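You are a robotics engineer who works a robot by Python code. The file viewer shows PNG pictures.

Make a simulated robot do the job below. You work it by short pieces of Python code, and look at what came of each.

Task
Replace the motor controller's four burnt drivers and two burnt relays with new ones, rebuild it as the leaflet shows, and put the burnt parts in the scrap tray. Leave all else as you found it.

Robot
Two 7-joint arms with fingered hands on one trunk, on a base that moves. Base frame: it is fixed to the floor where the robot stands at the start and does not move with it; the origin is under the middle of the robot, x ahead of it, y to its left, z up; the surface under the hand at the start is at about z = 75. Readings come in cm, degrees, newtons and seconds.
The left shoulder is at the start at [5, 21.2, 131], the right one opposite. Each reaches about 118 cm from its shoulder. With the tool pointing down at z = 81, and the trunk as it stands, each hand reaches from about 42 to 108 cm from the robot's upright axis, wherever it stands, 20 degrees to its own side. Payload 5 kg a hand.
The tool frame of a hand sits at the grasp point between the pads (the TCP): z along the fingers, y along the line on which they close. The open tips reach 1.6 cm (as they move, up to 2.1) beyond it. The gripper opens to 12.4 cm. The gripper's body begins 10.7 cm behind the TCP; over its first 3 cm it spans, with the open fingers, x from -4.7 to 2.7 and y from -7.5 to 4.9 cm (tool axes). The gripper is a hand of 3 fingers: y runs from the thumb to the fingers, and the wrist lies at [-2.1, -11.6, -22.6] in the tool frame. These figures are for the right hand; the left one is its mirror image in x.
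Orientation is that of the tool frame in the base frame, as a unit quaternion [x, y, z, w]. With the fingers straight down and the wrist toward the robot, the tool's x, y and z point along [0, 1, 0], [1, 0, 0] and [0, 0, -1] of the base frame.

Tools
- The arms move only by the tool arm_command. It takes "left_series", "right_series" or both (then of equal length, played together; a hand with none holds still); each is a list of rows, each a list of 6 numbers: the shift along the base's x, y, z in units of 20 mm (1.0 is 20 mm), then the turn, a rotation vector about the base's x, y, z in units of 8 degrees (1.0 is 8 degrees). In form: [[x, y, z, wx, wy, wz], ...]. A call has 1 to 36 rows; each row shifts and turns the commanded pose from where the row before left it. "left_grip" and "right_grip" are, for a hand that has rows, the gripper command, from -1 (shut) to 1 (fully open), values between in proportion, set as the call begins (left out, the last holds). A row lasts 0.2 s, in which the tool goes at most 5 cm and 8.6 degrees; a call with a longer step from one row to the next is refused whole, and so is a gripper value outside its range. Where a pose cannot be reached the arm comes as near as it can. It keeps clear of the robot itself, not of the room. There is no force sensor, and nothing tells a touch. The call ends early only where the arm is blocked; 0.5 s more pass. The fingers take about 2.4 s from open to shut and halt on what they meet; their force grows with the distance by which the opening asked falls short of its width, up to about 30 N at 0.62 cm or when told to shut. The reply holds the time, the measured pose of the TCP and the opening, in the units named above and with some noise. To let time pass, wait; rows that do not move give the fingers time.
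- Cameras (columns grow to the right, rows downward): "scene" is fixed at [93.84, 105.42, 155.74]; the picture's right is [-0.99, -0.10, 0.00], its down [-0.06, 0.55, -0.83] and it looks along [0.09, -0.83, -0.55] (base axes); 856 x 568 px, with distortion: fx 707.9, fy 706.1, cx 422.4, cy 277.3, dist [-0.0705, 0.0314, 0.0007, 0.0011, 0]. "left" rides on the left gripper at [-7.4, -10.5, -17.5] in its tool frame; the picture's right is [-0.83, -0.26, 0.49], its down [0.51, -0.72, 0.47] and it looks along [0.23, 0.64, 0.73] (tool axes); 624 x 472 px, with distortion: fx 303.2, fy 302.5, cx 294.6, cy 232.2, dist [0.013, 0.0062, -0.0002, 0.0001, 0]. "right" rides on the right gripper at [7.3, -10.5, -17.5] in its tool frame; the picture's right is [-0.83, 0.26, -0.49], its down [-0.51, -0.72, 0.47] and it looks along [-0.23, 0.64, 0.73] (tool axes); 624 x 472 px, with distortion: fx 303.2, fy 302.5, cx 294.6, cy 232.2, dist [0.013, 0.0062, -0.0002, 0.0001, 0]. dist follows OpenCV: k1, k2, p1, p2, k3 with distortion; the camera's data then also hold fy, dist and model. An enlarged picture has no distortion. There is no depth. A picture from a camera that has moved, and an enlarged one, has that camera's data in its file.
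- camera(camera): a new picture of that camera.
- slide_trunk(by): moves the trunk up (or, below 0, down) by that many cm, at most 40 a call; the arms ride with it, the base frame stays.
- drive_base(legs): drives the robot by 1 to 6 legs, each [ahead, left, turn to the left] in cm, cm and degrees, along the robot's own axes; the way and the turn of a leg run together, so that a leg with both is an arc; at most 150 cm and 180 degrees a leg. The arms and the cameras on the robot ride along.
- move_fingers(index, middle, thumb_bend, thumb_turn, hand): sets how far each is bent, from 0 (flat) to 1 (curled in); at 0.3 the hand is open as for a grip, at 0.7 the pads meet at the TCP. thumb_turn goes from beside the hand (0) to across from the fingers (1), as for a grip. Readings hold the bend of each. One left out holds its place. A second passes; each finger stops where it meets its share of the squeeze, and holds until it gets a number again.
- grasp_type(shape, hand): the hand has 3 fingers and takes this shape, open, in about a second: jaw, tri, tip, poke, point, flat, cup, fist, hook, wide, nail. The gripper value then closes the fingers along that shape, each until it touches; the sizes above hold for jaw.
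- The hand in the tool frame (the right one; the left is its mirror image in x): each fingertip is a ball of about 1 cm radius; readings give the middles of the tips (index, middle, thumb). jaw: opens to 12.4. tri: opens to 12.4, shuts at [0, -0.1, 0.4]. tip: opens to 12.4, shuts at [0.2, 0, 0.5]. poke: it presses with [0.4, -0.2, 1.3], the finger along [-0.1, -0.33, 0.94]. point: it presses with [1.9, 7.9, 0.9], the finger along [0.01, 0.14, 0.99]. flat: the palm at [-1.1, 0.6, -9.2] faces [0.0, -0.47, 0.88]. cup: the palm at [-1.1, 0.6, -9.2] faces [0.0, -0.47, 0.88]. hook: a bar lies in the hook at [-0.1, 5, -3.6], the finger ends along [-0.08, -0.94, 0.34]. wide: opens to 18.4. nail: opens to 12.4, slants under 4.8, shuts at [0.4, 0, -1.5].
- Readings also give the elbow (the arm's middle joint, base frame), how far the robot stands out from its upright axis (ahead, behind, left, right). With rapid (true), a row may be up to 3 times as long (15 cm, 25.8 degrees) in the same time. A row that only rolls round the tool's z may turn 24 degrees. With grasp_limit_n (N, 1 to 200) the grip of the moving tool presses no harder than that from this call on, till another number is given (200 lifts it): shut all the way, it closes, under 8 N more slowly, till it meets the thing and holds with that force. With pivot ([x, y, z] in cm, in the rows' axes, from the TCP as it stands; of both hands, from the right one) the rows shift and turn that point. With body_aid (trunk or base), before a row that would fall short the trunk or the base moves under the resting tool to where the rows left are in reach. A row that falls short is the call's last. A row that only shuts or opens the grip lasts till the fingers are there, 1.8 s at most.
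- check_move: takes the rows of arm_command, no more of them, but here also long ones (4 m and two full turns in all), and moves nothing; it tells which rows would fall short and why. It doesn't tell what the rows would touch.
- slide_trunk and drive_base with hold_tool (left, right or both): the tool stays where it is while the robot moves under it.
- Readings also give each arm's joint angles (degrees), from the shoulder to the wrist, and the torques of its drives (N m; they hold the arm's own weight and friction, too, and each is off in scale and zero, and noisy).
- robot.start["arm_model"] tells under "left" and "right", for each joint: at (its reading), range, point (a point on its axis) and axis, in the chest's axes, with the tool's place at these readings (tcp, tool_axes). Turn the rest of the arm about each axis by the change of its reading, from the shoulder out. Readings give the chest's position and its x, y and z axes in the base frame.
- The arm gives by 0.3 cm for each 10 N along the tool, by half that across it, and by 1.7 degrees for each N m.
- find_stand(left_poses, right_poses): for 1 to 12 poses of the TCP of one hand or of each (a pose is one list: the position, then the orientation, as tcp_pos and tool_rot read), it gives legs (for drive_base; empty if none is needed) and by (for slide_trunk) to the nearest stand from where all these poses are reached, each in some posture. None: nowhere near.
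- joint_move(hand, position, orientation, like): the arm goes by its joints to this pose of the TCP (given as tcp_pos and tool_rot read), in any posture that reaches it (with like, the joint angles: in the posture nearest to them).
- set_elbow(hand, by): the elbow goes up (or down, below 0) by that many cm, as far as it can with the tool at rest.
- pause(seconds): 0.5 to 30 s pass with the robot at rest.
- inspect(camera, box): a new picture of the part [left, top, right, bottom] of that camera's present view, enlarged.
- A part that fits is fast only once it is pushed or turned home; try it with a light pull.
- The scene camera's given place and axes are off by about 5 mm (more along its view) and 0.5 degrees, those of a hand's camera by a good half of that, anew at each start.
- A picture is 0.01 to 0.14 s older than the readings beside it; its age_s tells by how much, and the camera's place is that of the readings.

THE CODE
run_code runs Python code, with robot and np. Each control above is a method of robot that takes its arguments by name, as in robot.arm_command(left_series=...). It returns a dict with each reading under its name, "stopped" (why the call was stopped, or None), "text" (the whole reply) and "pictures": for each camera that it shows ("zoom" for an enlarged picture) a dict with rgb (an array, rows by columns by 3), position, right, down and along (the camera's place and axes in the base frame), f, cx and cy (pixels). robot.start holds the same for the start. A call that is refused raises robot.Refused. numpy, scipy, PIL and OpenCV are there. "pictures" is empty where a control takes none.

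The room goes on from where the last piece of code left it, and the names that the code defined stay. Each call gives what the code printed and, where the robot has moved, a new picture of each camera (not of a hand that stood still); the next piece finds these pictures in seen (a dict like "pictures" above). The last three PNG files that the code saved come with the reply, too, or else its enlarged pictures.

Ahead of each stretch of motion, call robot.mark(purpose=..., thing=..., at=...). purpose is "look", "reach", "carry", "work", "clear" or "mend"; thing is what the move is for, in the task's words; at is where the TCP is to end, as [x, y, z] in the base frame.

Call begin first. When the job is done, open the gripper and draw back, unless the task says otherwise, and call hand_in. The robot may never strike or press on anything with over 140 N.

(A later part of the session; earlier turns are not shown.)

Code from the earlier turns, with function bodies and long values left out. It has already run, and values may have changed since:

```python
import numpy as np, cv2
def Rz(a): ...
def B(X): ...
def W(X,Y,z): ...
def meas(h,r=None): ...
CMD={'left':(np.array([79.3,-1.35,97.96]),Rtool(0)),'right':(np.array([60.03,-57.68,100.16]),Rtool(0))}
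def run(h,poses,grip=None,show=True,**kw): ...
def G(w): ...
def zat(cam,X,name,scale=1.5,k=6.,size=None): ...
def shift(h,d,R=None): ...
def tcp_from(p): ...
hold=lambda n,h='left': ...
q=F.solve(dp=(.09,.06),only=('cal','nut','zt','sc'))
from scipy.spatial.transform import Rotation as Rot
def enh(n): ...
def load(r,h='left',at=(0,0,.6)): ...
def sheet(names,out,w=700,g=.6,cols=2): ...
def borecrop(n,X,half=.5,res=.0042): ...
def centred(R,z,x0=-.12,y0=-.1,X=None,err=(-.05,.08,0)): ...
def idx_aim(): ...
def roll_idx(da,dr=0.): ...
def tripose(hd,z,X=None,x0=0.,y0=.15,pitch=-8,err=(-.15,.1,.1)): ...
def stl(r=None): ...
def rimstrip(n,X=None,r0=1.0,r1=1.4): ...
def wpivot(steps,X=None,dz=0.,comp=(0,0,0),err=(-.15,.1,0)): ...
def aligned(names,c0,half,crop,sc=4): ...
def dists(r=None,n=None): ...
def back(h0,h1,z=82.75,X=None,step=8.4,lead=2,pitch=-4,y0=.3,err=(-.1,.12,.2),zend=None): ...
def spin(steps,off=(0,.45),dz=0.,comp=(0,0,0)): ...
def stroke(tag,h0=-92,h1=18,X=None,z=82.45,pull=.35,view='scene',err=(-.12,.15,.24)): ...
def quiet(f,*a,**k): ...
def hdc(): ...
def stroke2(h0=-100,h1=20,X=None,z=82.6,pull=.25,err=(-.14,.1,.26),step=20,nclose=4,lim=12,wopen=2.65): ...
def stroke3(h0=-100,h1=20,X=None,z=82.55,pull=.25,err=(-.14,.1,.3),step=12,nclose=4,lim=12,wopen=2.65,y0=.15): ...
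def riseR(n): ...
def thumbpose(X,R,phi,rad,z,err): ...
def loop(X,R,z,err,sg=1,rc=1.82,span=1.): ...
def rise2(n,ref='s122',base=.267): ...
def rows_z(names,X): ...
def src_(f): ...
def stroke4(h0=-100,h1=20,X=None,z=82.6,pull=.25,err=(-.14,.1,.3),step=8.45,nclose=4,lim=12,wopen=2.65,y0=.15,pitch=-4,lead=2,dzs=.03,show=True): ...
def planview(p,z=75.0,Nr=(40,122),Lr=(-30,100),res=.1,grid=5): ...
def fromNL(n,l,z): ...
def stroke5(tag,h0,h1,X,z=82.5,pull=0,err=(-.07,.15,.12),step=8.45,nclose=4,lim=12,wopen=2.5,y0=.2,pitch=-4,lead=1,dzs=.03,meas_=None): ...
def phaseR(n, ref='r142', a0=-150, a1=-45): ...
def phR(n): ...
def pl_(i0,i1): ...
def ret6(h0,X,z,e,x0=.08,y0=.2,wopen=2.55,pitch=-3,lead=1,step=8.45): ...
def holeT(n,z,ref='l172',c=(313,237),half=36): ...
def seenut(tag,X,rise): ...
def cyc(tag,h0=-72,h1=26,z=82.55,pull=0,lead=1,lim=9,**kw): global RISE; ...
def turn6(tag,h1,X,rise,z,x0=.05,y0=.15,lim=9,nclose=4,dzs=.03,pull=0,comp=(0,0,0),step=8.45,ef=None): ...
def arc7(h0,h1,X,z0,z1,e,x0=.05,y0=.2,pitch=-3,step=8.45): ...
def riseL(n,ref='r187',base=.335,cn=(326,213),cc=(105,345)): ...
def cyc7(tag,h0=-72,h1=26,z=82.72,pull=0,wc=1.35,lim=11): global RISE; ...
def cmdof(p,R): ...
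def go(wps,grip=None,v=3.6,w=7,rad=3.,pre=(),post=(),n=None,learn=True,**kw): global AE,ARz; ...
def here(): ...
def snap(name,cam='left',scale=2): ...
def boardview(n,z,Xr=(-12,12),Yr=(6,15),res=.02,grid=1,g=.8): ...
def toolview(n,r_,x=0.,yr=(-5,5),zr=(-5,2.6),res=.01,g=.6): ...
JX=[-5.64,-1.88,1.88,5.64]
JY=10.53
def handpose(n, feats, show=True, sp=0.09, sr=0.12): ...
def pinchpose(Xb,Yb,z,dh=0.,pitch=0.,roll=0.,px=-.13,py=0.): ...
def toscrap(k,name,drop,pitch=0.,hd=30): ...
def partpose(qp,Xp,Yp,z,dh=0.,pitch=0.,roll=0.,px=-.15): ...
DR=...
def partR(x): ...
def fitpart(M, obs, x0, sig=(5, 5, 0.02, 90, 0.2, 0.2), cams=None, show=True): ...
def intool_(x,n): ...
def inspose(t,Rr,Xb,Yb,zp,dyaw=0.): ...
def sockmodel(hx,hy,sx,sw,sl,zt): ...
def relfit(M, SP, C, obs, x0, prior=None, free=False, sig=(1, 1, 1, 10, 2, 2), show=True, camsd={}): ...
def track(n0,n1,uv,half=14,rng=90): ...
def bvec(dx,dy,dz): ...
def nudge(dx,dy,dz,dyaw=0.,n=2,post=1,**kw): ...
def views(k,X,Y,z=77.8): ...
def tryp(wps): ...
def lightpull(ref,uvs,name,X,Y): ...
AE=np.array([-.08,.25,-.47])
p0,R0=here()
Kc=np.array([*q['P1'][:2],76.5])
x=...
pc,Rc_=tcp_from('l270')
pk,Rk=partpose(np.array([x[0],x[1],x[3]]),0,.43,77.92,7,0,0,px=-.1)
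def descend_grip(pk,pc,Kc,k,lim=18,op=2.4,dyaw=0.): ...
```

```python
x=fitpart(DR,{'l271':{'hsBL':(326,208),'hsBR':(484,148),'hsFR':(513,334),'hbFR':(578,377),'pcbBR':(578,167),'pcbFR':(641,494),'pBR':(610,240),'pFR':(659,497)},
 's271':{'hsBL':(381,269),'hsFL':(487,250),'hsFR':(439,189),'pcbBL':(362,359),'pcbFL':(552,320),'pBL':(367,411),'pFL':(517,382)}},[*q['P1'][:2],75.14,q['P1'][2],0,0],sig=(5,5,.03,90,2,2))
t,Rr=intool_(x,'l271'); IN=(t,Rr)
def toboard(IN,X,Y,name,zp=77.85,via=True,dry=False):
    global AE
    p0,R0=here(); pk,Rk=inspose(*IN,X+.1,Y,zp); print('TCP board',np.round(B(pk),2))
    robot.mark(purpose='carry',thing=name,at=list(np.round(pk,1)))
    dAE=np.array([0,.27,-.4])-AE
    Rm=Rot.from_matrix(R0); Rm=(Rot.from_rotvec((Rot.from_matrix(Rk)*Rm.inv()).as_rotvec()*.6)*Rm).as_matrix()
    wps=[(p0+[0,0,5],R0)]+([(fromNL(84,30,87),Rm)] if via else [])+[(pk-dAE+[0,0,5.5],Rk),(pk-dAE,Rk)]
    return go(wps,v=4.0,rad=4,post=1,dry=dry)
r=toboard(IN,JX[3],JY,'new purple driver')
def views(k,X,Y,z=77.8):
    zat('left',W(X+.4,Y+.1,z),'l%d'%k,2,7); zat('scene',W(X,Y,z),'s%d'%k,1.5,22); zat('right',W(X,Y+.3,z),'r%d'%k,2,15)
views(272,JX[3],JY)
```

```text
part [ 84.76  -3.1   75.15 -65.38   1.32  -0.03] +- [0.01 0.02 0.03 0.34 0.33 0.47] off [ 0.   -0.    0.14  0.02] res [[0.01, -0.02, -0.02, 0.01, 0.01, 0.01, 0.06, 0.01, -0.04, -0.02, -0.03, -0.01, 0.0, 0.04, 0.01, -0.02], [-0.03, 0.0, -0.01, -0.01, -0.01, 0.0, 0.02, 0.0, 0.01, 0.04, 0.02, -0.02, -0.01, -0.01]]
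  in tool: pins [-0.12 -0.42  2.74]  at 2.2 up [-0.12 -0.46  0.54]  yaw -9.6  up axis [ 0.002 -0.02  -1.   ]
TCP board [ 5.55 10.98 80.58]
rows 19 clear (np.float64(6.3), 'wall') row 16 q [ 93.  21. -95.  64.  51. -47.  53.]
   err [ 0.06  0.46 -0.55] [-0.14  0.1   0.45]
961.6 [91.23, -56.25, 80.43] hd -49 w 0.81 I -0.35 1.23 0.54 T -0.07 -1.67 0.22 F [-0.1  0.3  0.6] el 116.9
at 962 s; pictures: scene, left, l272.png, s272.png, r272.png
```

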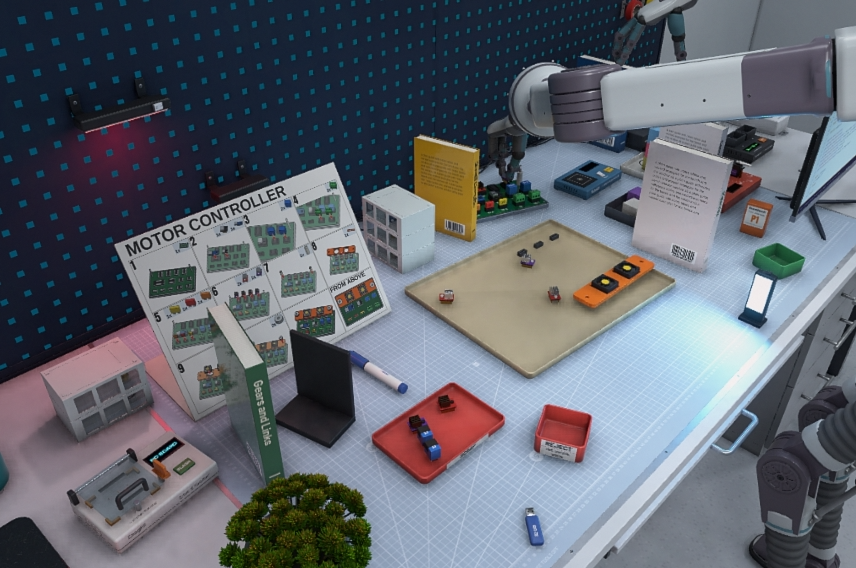

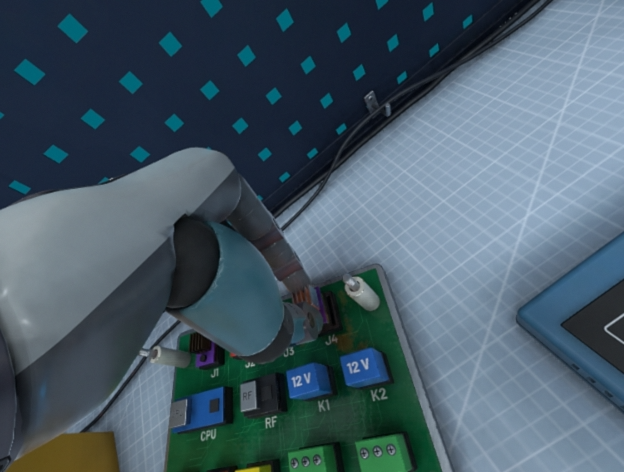

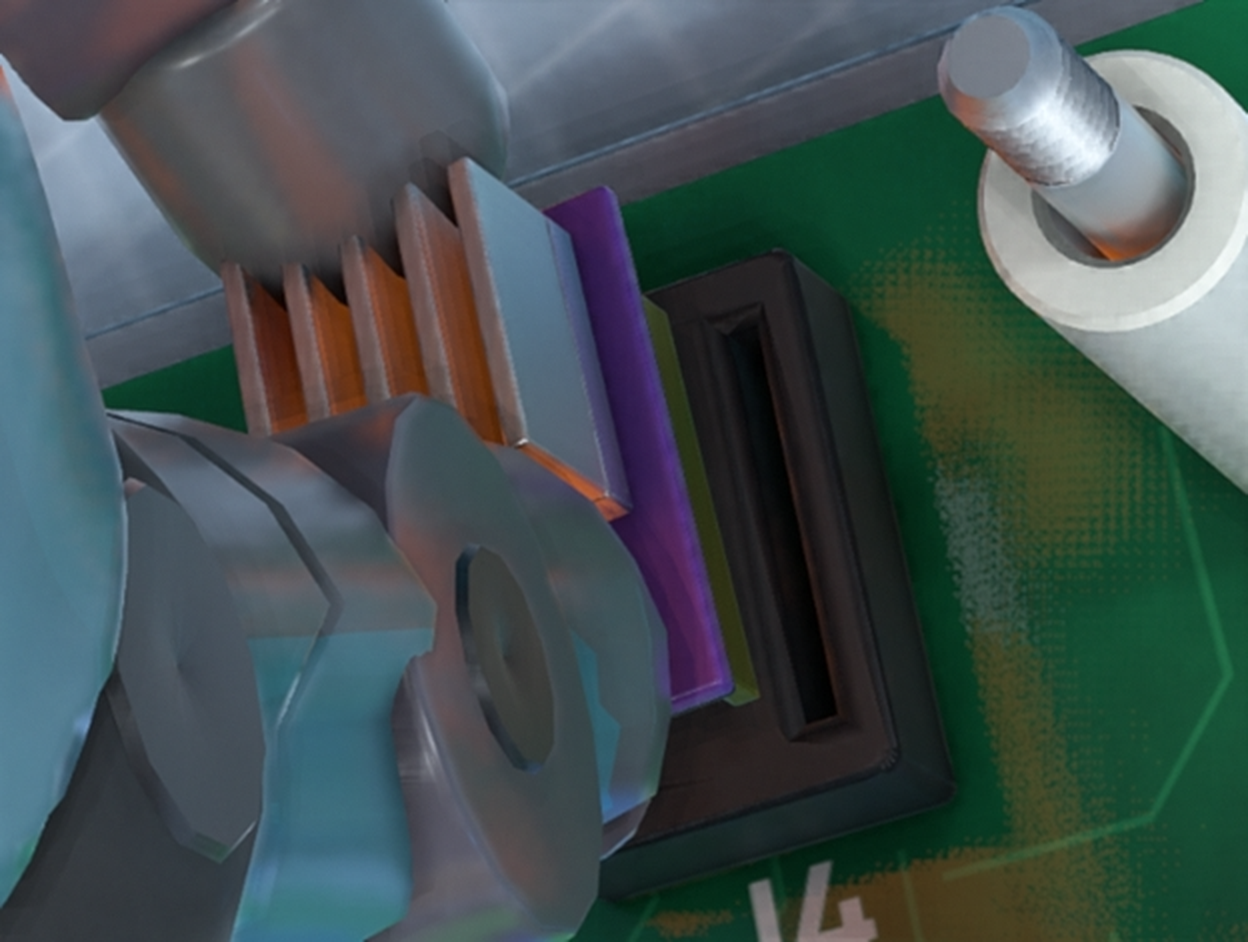

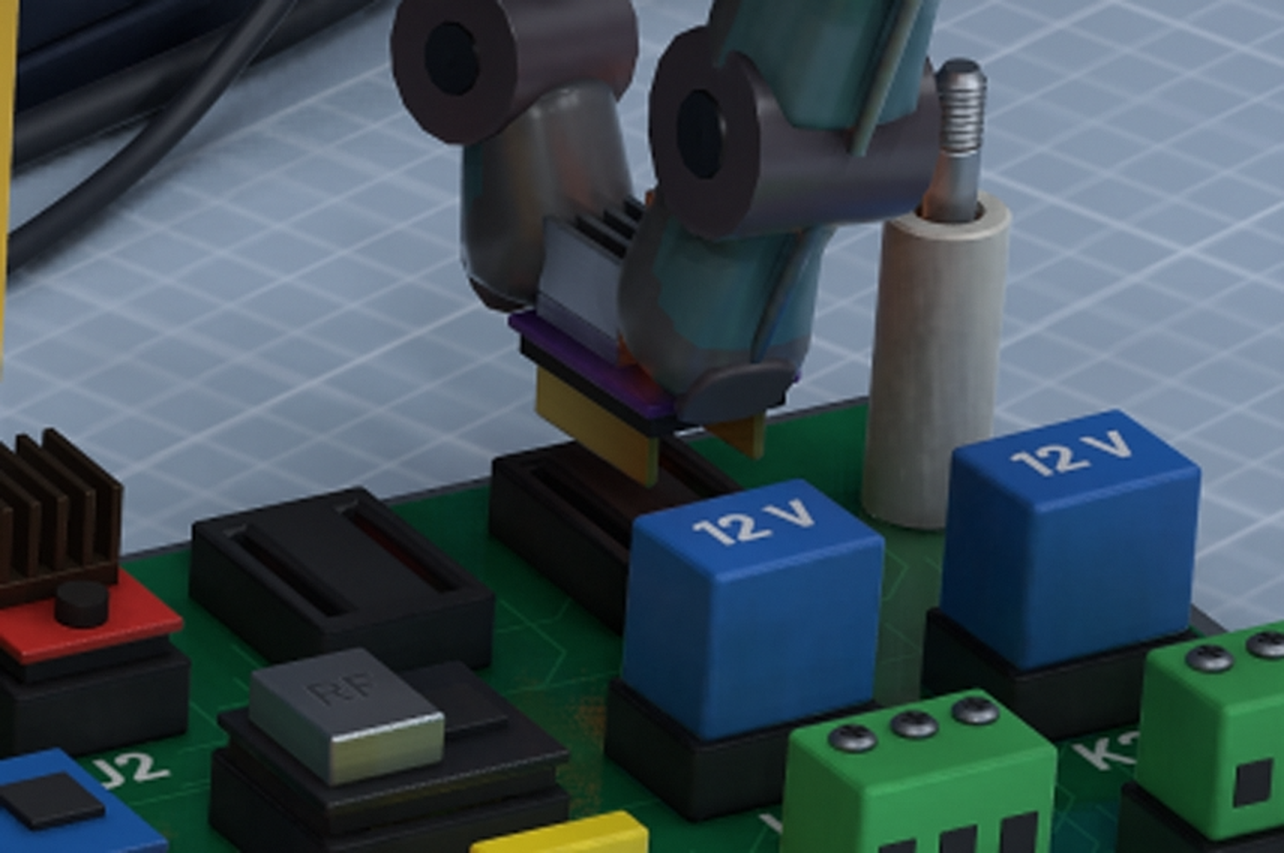

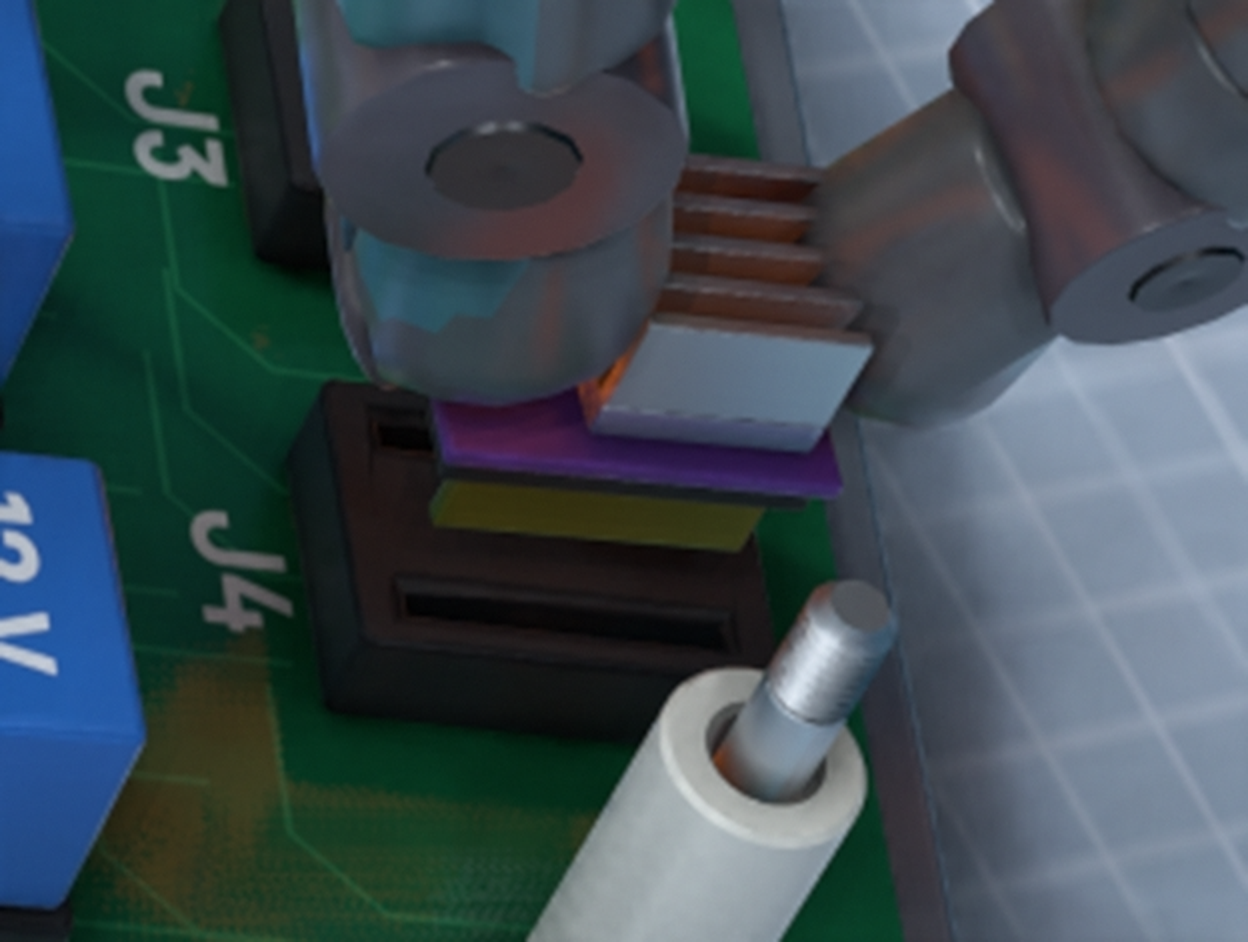

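```python
obs={'l272':{'hsBL':(221,265),'hsBR':(469,157),'hsFR':(527,440),'hbFR':(633,512),'pcbBR':(607,184),'pcbFR':(731,686),'pBR':(668,313),'pFR':(761,698),'StBR':(787,248),'StFR':(892,764),'SbFR':(958,797),'SbBR':(848,300),'oBR':(763,303),'iBR':(707,320),'oFR':(853,727),'iFR':(789,742)},
's272':{'hsBL':(547,217),'pcbBL':(509,315),'pcbFL':(647,409),'pBL':(536,412),'pFL':(649,488),'pFR':(764,455),'StBL':(492,458),'SbBL':(489,527),'oBL':(519,472),'iBL':(548,463)},
'r272':{'hsBR':(871,341),'hsFR':(650,320),'hbBR':(810,451),'hbFR':(594,433),'pcbBR':(840,490),'pcbFR':(442,456),'pFR':(431,526),'pBR':(739,552),'StFR':(364,637),'SbFR':(327,711),'StFL':(328,380),'oFR':(394,617),'oBR':(738,651),'iFR':(394,574),'iBR':(736,608)}}
JS=[1.08,1.49,.70,.18,1.22,77.03]
xr,cs,sp=relfit(DR,JS,(JX[3],JY),obs,[0,0,77.8,0,0,0],free=True)
```

```text
part rel socket [-0.09 -0.19 77.87  3.13 -0.87 -0.36] +- [0.01 0.02 0.03 0.36 0.3  0.36]
  cams [[-0.15, -0.04, -0.12, -0.11], [-0.06, 0.0, -0.04, -0.32], [-0.04, -0.08, 0.07, 0.12]] sock [ 1.07  1.47  0.69  0.18  1.22 77.  ]
   l272 {'hsBR': [-0.03, 0.0], 'hbFR': [0.03, 0.02]}
   s272 {'pcbFL': [0.04, 0.03], 'StBL': [0.01, 0.04], 'SbBL': [-0.01, 0.04], 'oBL': [0.01, -0.06]}
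   r272 {'hbFR': [-0.06, 0.01], 'pcbFR': [0.05, -0.01], 'iBR': [-0.03, 0.02]}
at 962 s; pictures: none, as the robot has not moved
```

```python
JS=list(sp)
r=nudge(.11,.16,-.72,-3.0); views(273,JX[3],JY)
```

```text
962.4 [91.37, -56.48, 79.73] hd -52 w 0.81 I -0.35 1.23 0.54 T -0.07 -1.67 0.22 F [-0.1 -0.9 -0.2] el 116.62
at 962 s; pictures: scene, left, l273.png, s273.png, r273.png
```

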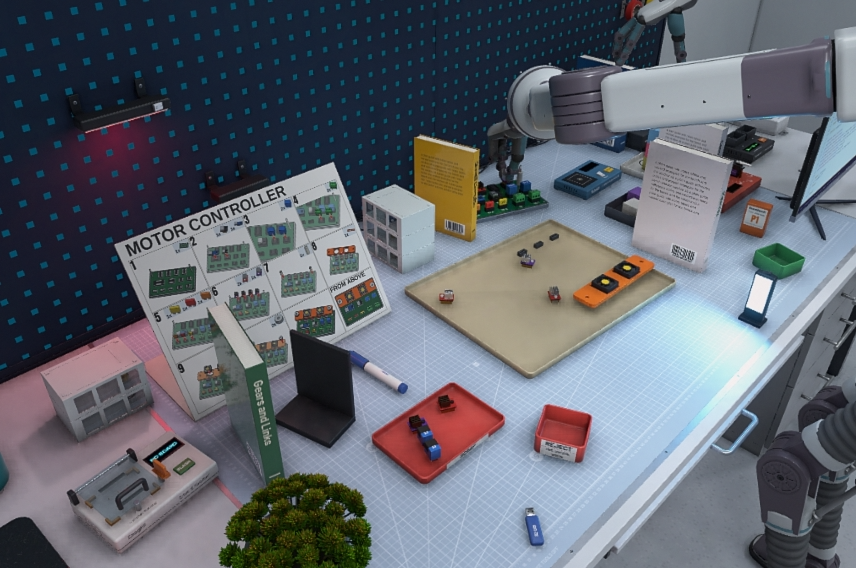

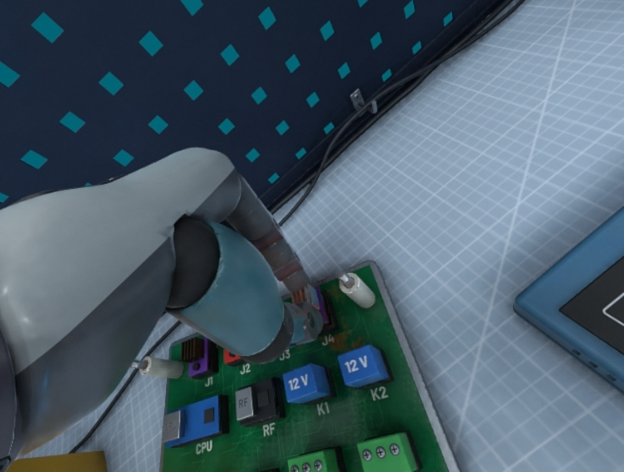

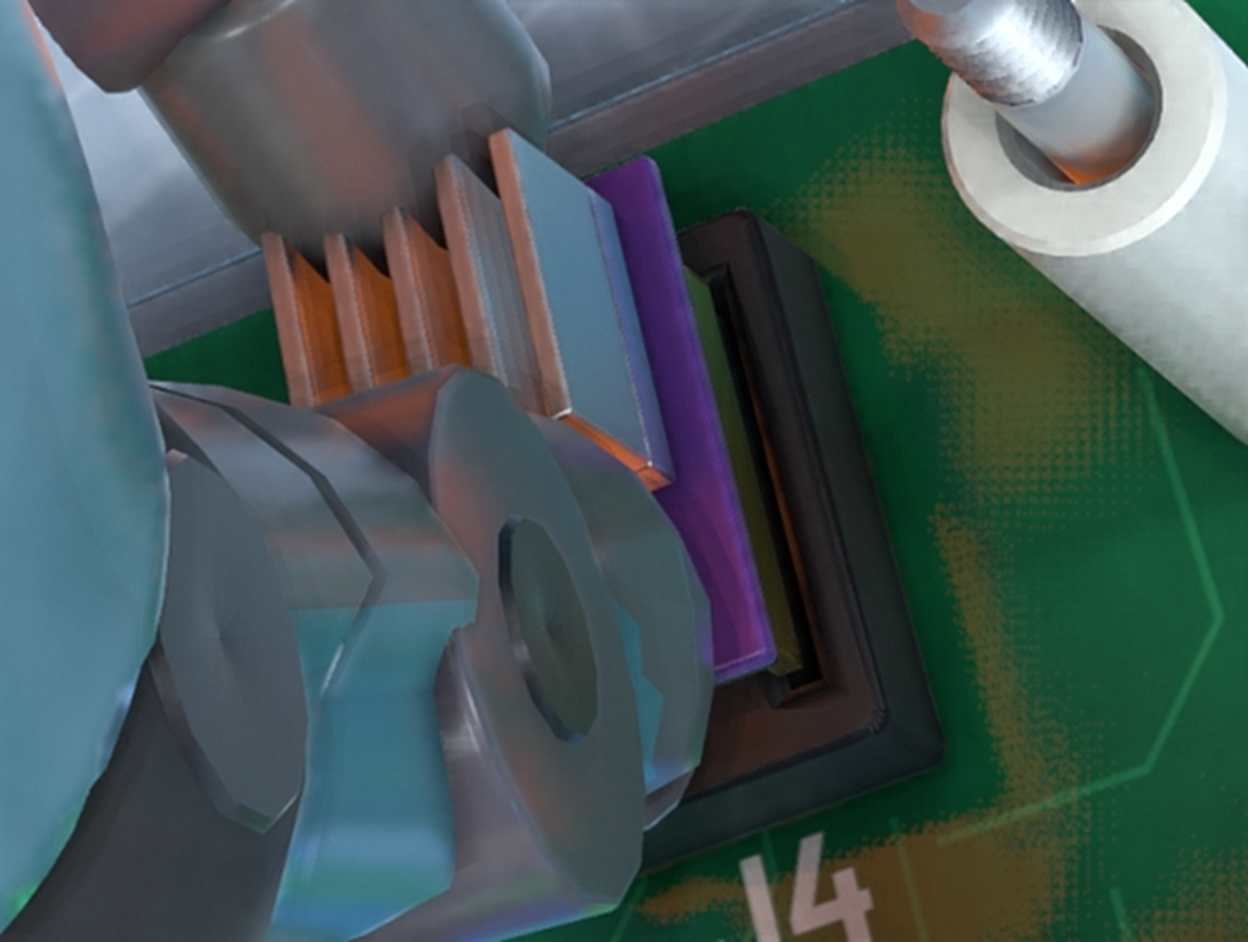

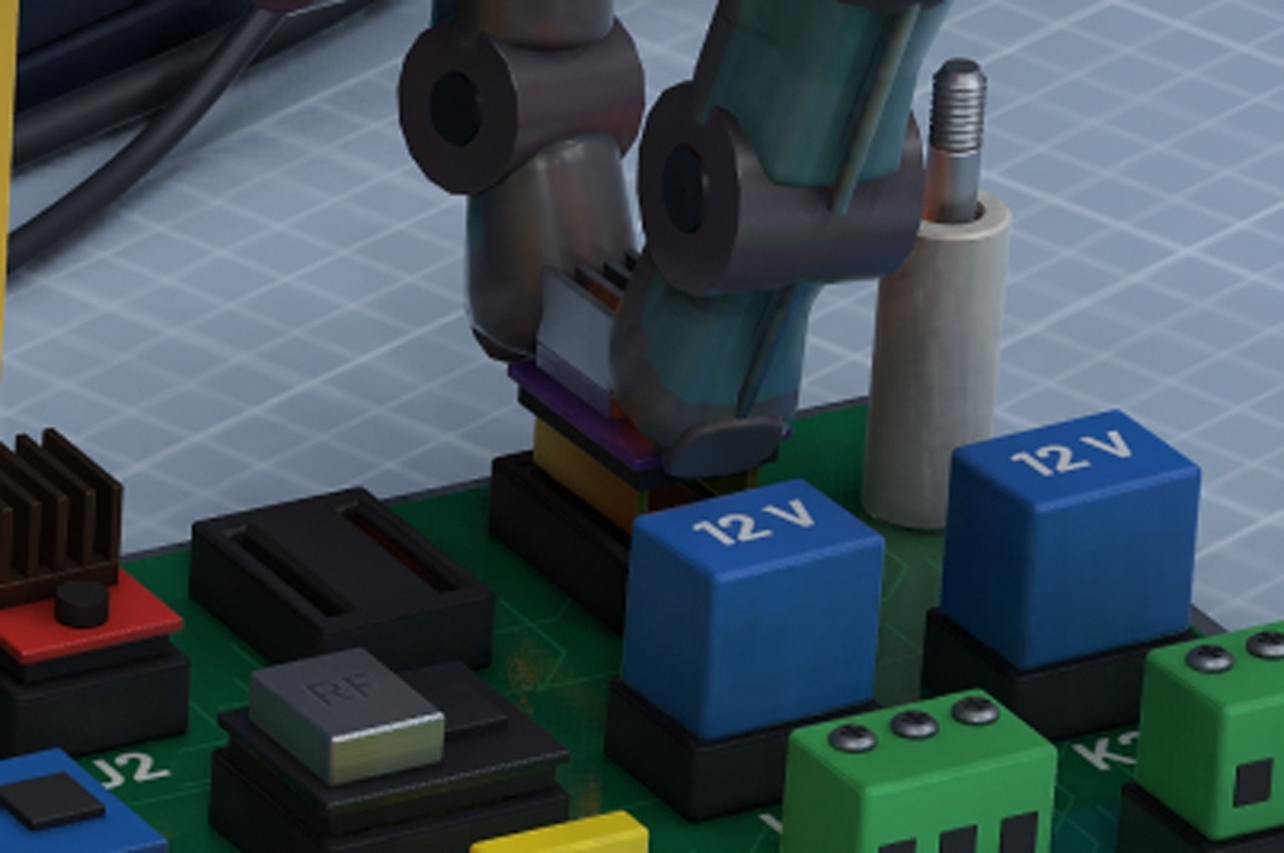

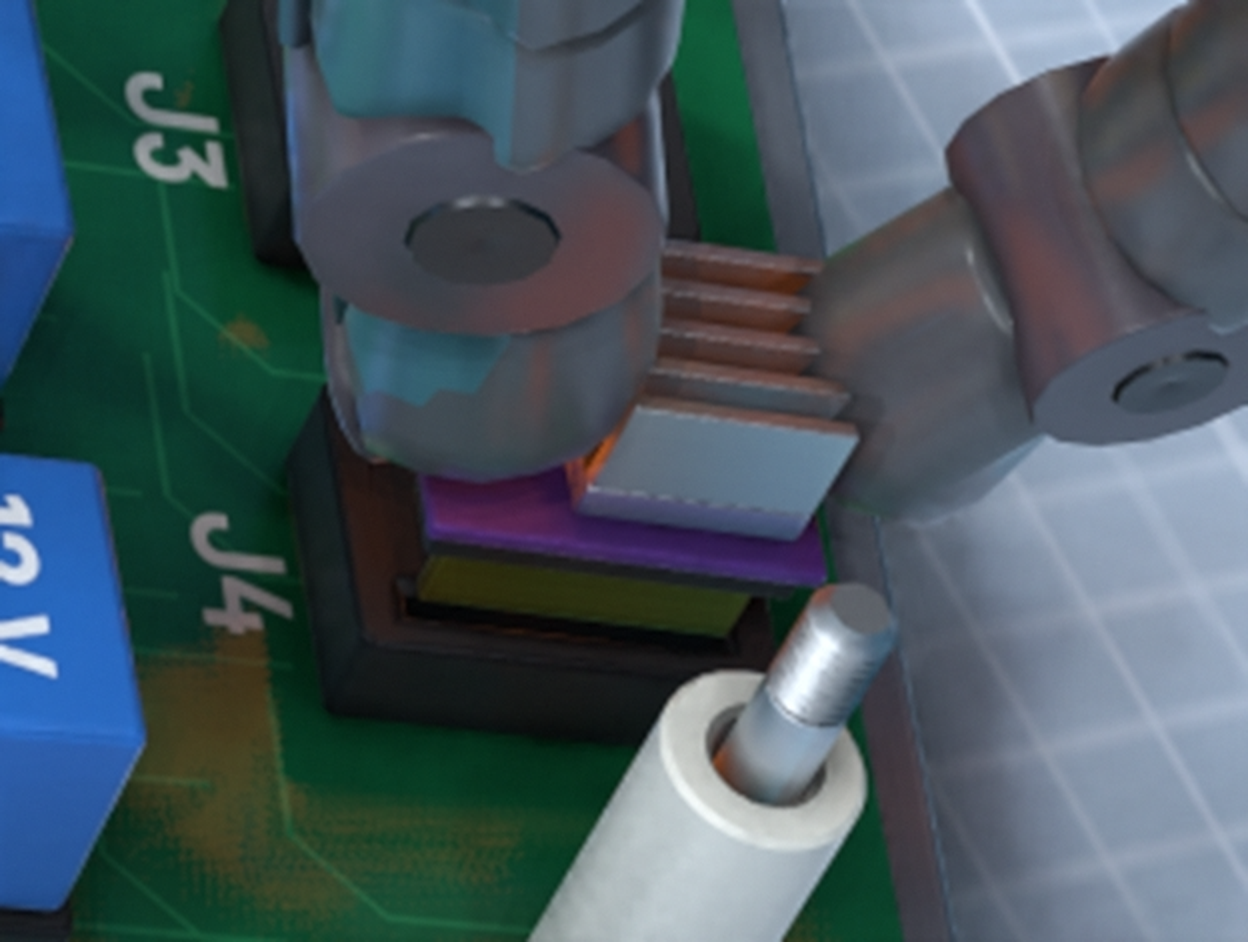

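```python
obs={'l273':{'hsBL':(262,235),'hsBR':(510,127),'hsFR':(568,410),'hbFR':(674,482),'pcbBR':(649,154),'pcbFR':(773,656),'pBR':(709,283),'pFR':(802,668),'StBR':(751,207),'StFR':(880,722),'SbFR':(947,757),'SbBR':(815,260),'oBR':(728,263),'oFR':(839,686),'iFR':(773,704)},
's273':{'hsBL':(545,267),'pcbBL':(509,365),'pcbFL':(637,461),'pBL':(534,462),'StBL':(492,458),'SbBL':(489,527),'oBL':(519,472)},
'r273':{'hsBR':(858,433),'hsFR':(638,401),'hbBR':(797,541),'hbFR':(580,513),'pcbBR':(826,580),'pcbFR':(429,531),'pFR':(417,599),'pBR':(726,638),'StFR':(364,639),'SbFR':(327,713),'oFR':(394,619),'oBR':(738,653),'iFR':(394,576)}}
xr,cs,_=relfit(DR,JS,(JX[3],JY),obs,[0,0,77.15,0,0,0])
def pushin(xr,name,extra=.5,seat=76.35):
    assert np.abs(xr[:2]).max()<.11 and abs(xr[3])<2
    robot.mark(purpose='work',thing=name,at=list(np.round(here()[0]+[0,0,seat-xr[2]],1)))
    p,R=CMD['left']; dx,dy=-.6*xr[:2]; dz=xr[2]-seat; R=Rz(-.7*xr[3])@R
    zs=[.12,.32,.6,dz+.1]+list(np.linspace(dz+.1,dz+extra,1+int(np.ceil((extra-.1)/.42)))[1:])
    r=quiet(run,'left',[(p+bvec(dx,dy,-z),R) for z in zs],show=False); stl(); return r
r=pushin(xr,'new purple driver',.5); views(274,JX[3],JY)
```

```text
part rel socket [ 0.01 -0.01 77.13  0.15 -1.04 -0.29] +- [0.02 0.02 0.02 0.38 0.32 0.39]
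  cams [[0.0, -0.17, -0.04, -0.06], [-0.06, -0.01, -0.04, -0.19], [-0.07, -0.08, 0.09, 0.11]] sock [ 1.07  1.47  0.69  0.18  1.22 77.  ]
   l273 {'hbFR': [0.03, 0.0], 'iFR': [0.01, 0.03]}
   s273 {'SbBL': [-0.01, 0.03], 'oBL': [0.01, -0.06]}
   r273 {'hbBR': [-0.03, 0.01], 'hbFR': [-0.06, 0.01], 'pcbFR': [0.03, -0.03], 'oBR': [0.01, 0.03]}
963.9 [91.36, -56.48, 79.03] hd -52 w 0.82 I -0.35 1.23 0.54 T -0.07 -1.67 0.22 F [-1.4  2.7 10.5] el 116.19
at 964 s; pictures: scene, left, l274.png, s274.png, r274.png
```

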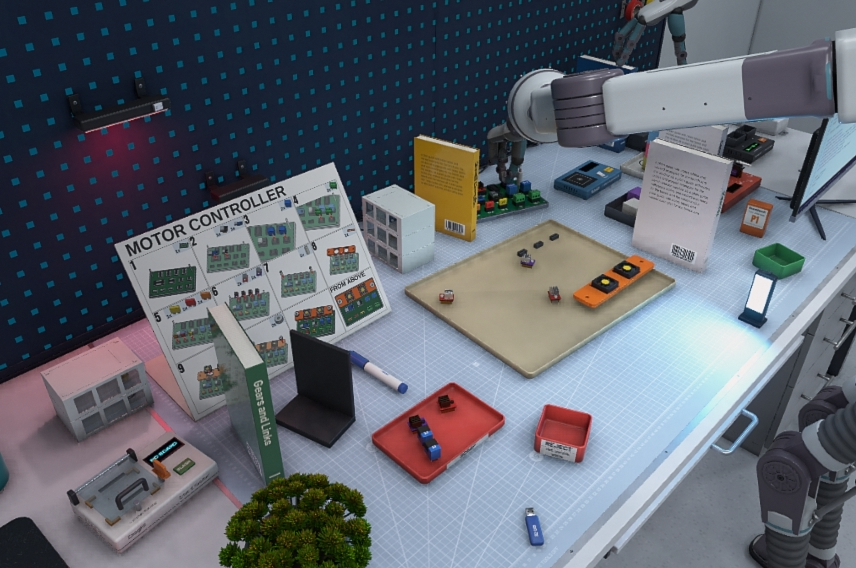

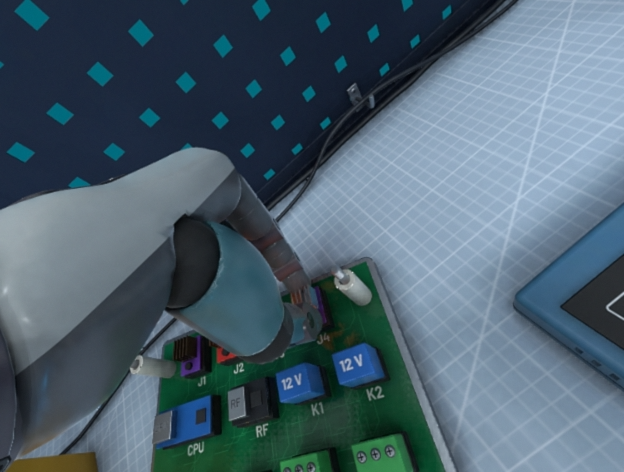

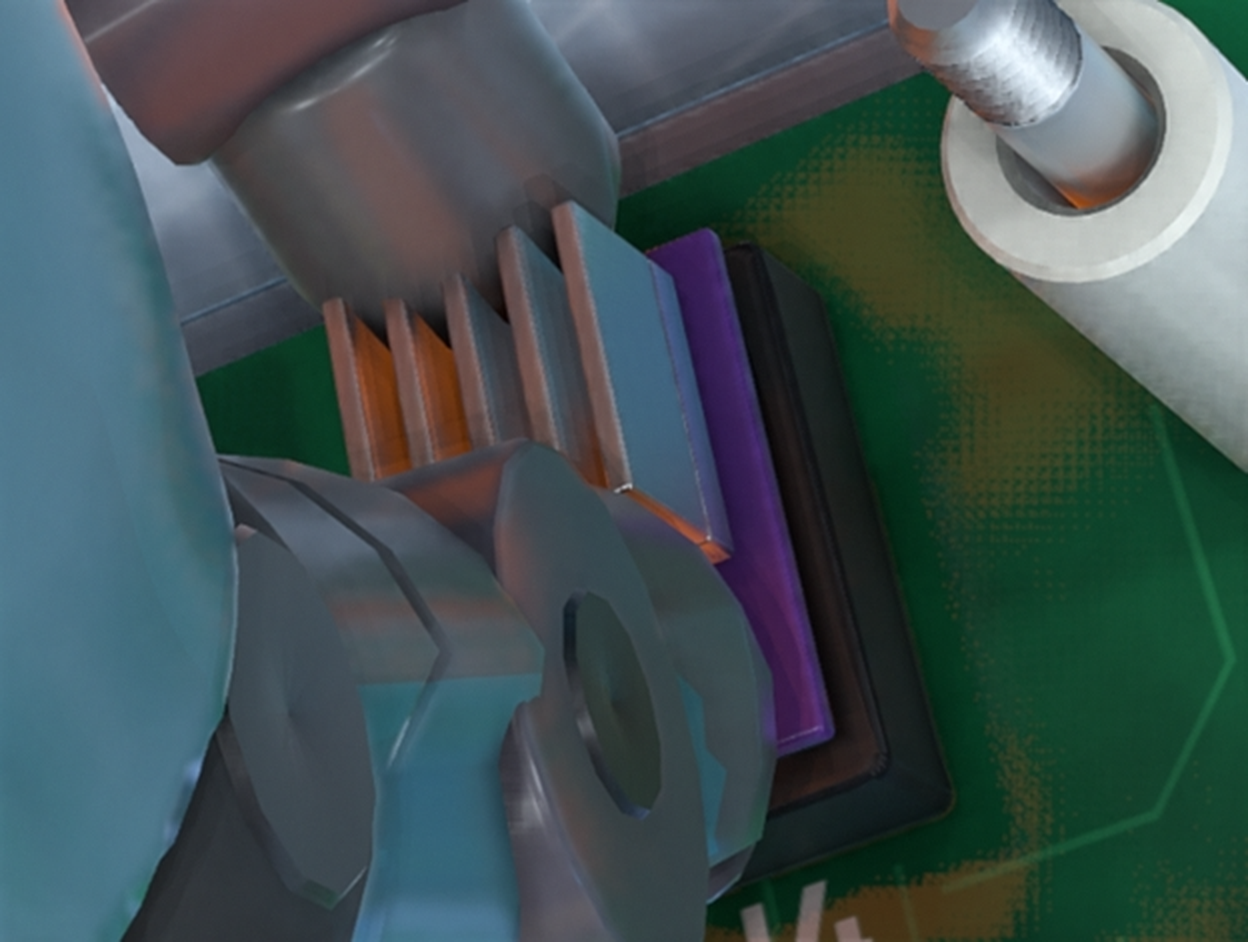

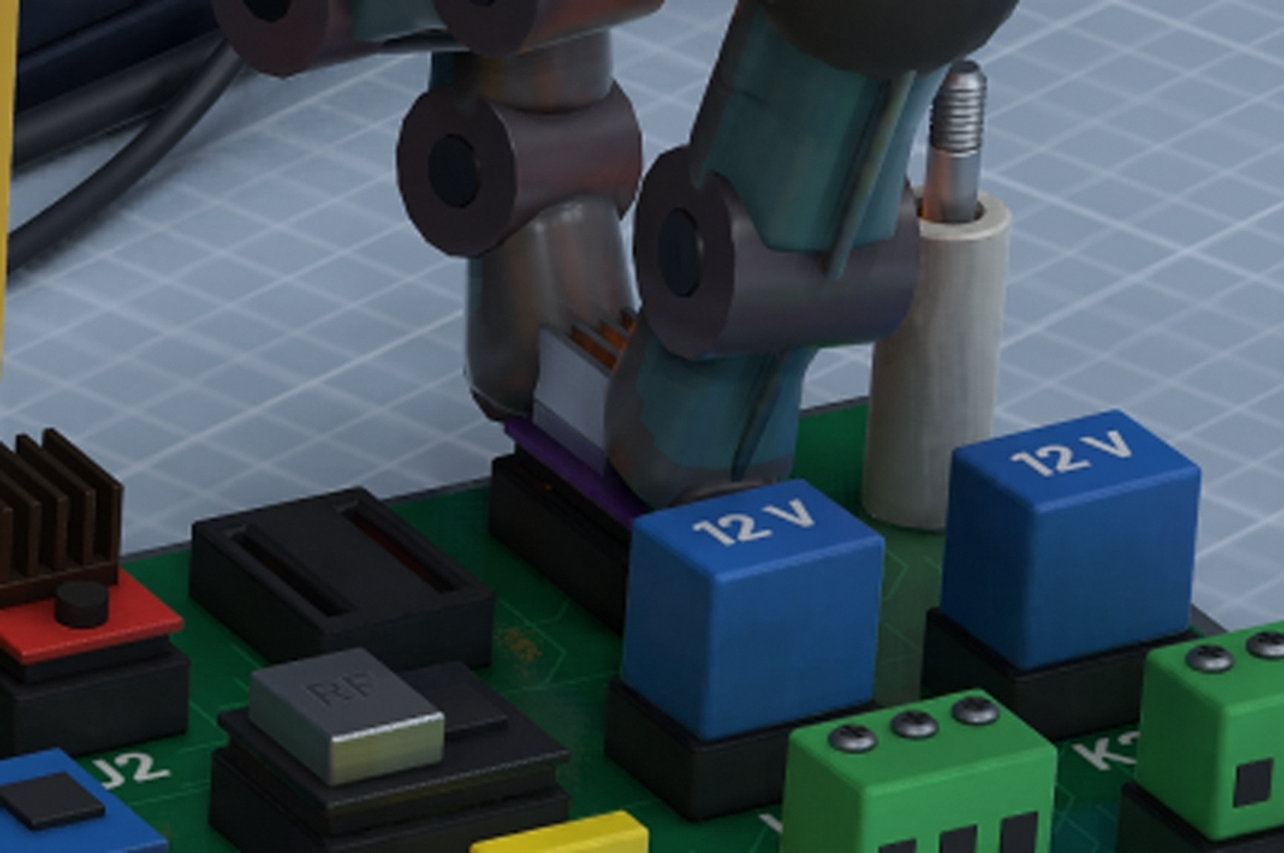

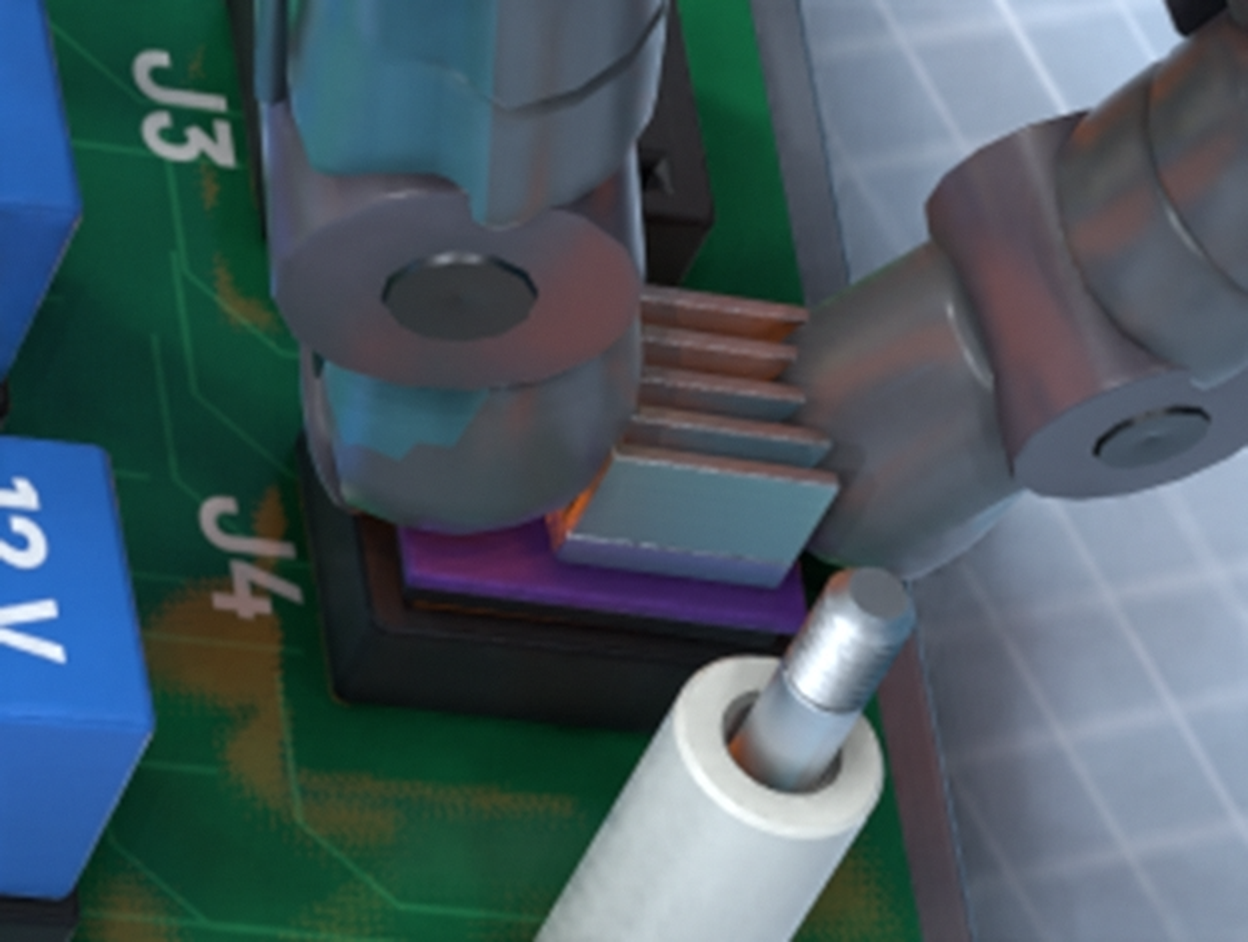

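```python
obs={'l274':{'hsBL':(323,303),'hsBR':(572,199),'hsFR':(631,485),'hbFR':(734,555),'pcbBR':(712,227),'pcbFR':(833,731),'StBR':(757,243),'StFR':(886,768),'SbFR':(955,806),'SbBR':(822,296)},
's274':{'hsBL':(541,327),'pcbBL':(504,424),'StBL':(492,458),'SbBL':(489,527)},
'r274':{'hsBR':(838,484),'hsFR':(616,452),'hbBR':(777,588),'hbFR':(558,560),'pcbFR':(407,578),'StFR':(372,624),'SbFR':(336,699)}}
xr,cs,_=relfit(DR,JS,(JX[3],JY),obs,[0,0,76.4,0,0,0])
obs={'l265':{'pcbFR':(539,411),'pcbBR':(445,171),'hsFR':(428,297),'hsBR':(382,163),'hsBL':(261,227),'SbFR':(596,448),'StFR':(560,427),'StBR':(465,177)},
's260':{'pcbBL':(93,283),'pcbFL':(216,386),'pcbFR':(375,351),'StBL':(80,319),'SbBL':(78,383),'hsBL':(127,182)}}
xb,cs,_=relfit(DR,JS,(JX[2],JY),obs,[0,0,76.4,0,0,0])
```

```text
part rel socket [-0.01  0.05 76.37 -0.11 -0.39  0.09] +- [0.03 0.03 0.03 0.56 0.58 0.65]
  cams [[-0.11, 0.0, 0.01, -0.14], [-0.08, -0.01, -0.02, -0.05], [0.06, -0.11, 0.16, 0.07]] sock [ 1.07  1.47  0.69  0.18  1.22 77.  ]
   l274 {'hbFR': [0.04, 0.01]}
   s274 {'hsBL': [-0.01, -0.03]}
   r274 {'hbFR': [-0.04, 0.02], 'pcbFR': [0.03, -0.01]}
  part rel socket [ 0.02  0.03 76.35 -0.14  0.1  -0.42] +- [0.03 0.03 0.03 0.52 0.53 0.68]
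  cams [[-0.13, 0.01, 0.13, 0.01], [-0.02, -0.02, 0.01, -0.21]] sock [ 1.07  1.47  0.69  0.18  1.22 77.  ]
   l265 {'StFR': [0.03, 0.0]}
   s260 {'StBL': [0.01, -0.03]}
at 964 s; pictures: none, as the robot has not moved
```

```python
def lightpull(ref,uvs,name,X,Y,firm=0.,off=.55):
    dz=meas('left')[0][2]+.08+off-CMD['left'][0][2]; print('up',round(dz,2))
    ps=([shift('left',[0,0,-firm])]*2 if firm else [])+[shift('left',[0,0,dz/2]),shift('left',[0,0,dz])]
    r=quiet(run,'left',ps,show=False); stl(); zat('scene',W(X,Y,77.8),name,1.5,22)
    d=[np.round(track(ref,name,uv,rng=12)[0]-uv,1) for uv in uvs]; print(d); return np.array(d)
d=lightpull('s274',[(560,420),(515,432),(750,520)],'s275',JX[3],JY,firm=.18)
```

```text
up 0.68
965.0 [91.36, -56.46, 79.08] hd -52 w 0.79 I -0.35 1.23 0.54 T -0.07 -1.67 0.22 F [-1.   0.3 -0.7] el 116.34
[array([-0.9, -0.4]), array([-0.1, -1.7]), array([-0. , -0.1])]
at 965 s; pictures: scene, s275.png
```

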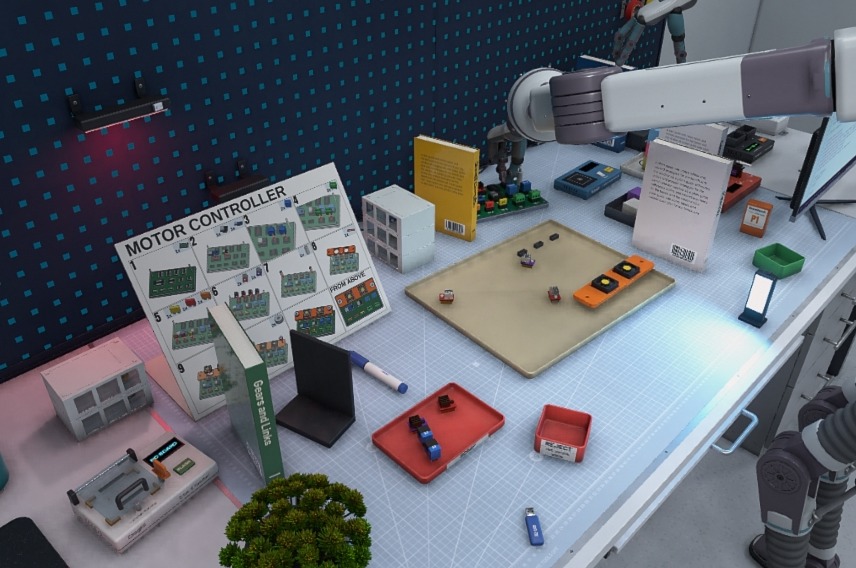

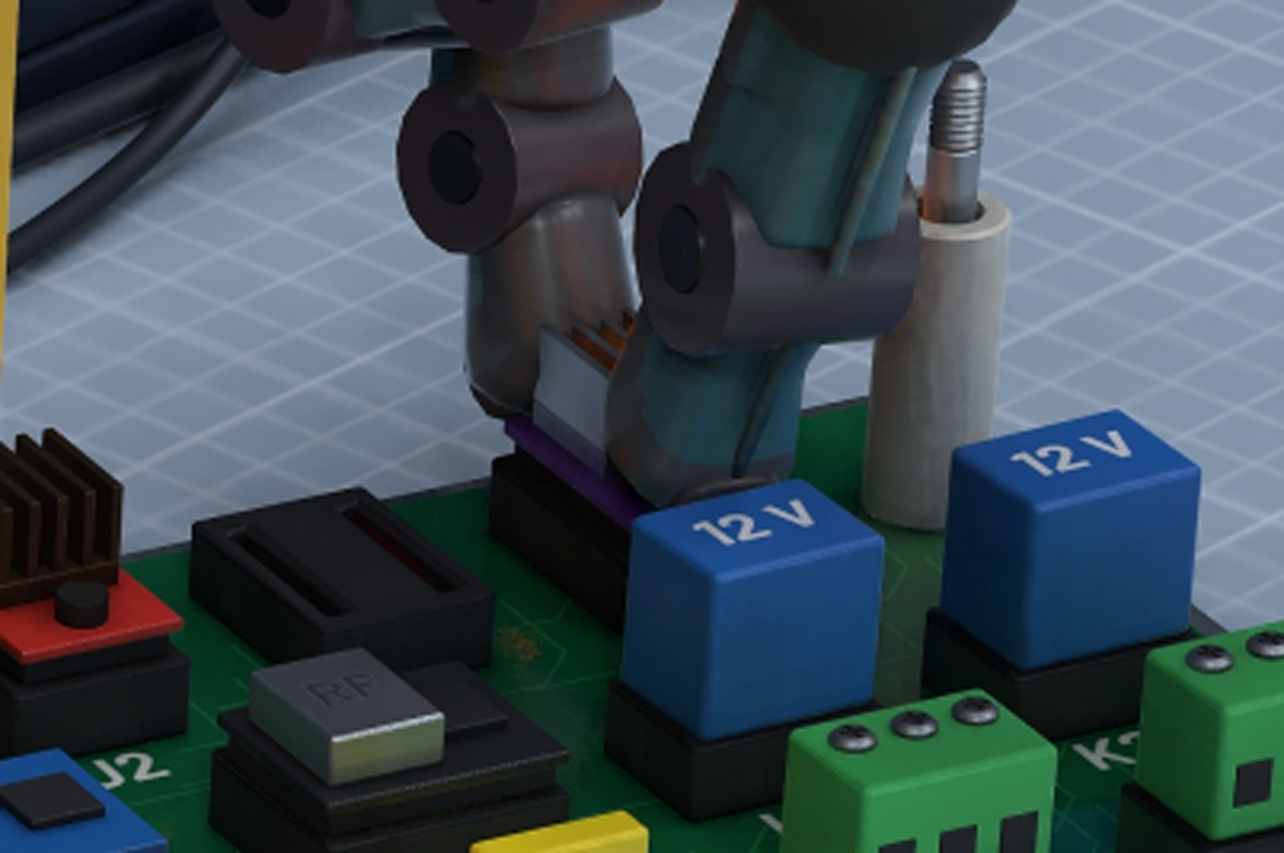

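```python
r=nudge(0,0,.14,n=1,post=0); zat('scene',W(JX[3],JY,77.8),'s276',1.5,22)
d=np.array([np.round(track('s274','s276',uv,rng=12)[0]-uv,1) for uv in [(560,420),(540,450),(750,520)]]); print(d)
assert np.abs(d[:2,1]).max()<3
def release_to(name,X,nxt,op=2.35):
    global AE
    p0,R0=here()
    robot.mark(purpose='clear',thing=name,at=list(np.round(p0+[0,0,2.8],1)))
    r=quiet(run,'left',[shift('left',[0,0,-.15])]*3,grip=G(op),show=False); stl()
    AE=np.array([0,.28,-.4]); p0,R0=here()
    pk,Rk=pinchpose(X+.1,JY+.45,79.15,0,0)
    robot.mark(purpose='reach',thing=nxt,at=list(np.round(pk,1)))
    return go([(p0+[0,0,3.0],R0),(pk+[0,0,3.1],Rk),(pk+[0,0,1.7],Rk)],v=2.8,rad=.9)
r=release_to('new purple driver',JX[1],'burnt driver J2')
zat('left',W(JX[1]+1.2,JY-.8,78.),'l277',1.5,5); zat('scene',W(JX[2]+1,JY-1,78.5),'s277',1.,12); zat('right',W(JX[2],JY-.5,78.5),'r277',1.5,9)
```

```text
965.4 [91.23, -56.5, 79.17] hd -52 w 0.78 I -0.35 1.23 0.54 T -0.07 -1.67 0.22 F [-1.  -2.3 -5.3] el 116.42
[[ 3.   3. ]
 [ 3.2  2.9]
 [-0.  -0. ]]
Traceback (most recent call last):
  File "code370", line 3, in <module>
    assert np.abs(d[:2,1]).max()<3
           ^^^^^^^^^^^^^^^^^^^^^^^
AssertionError
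at 965 s; pictures: scene, s276.png
```

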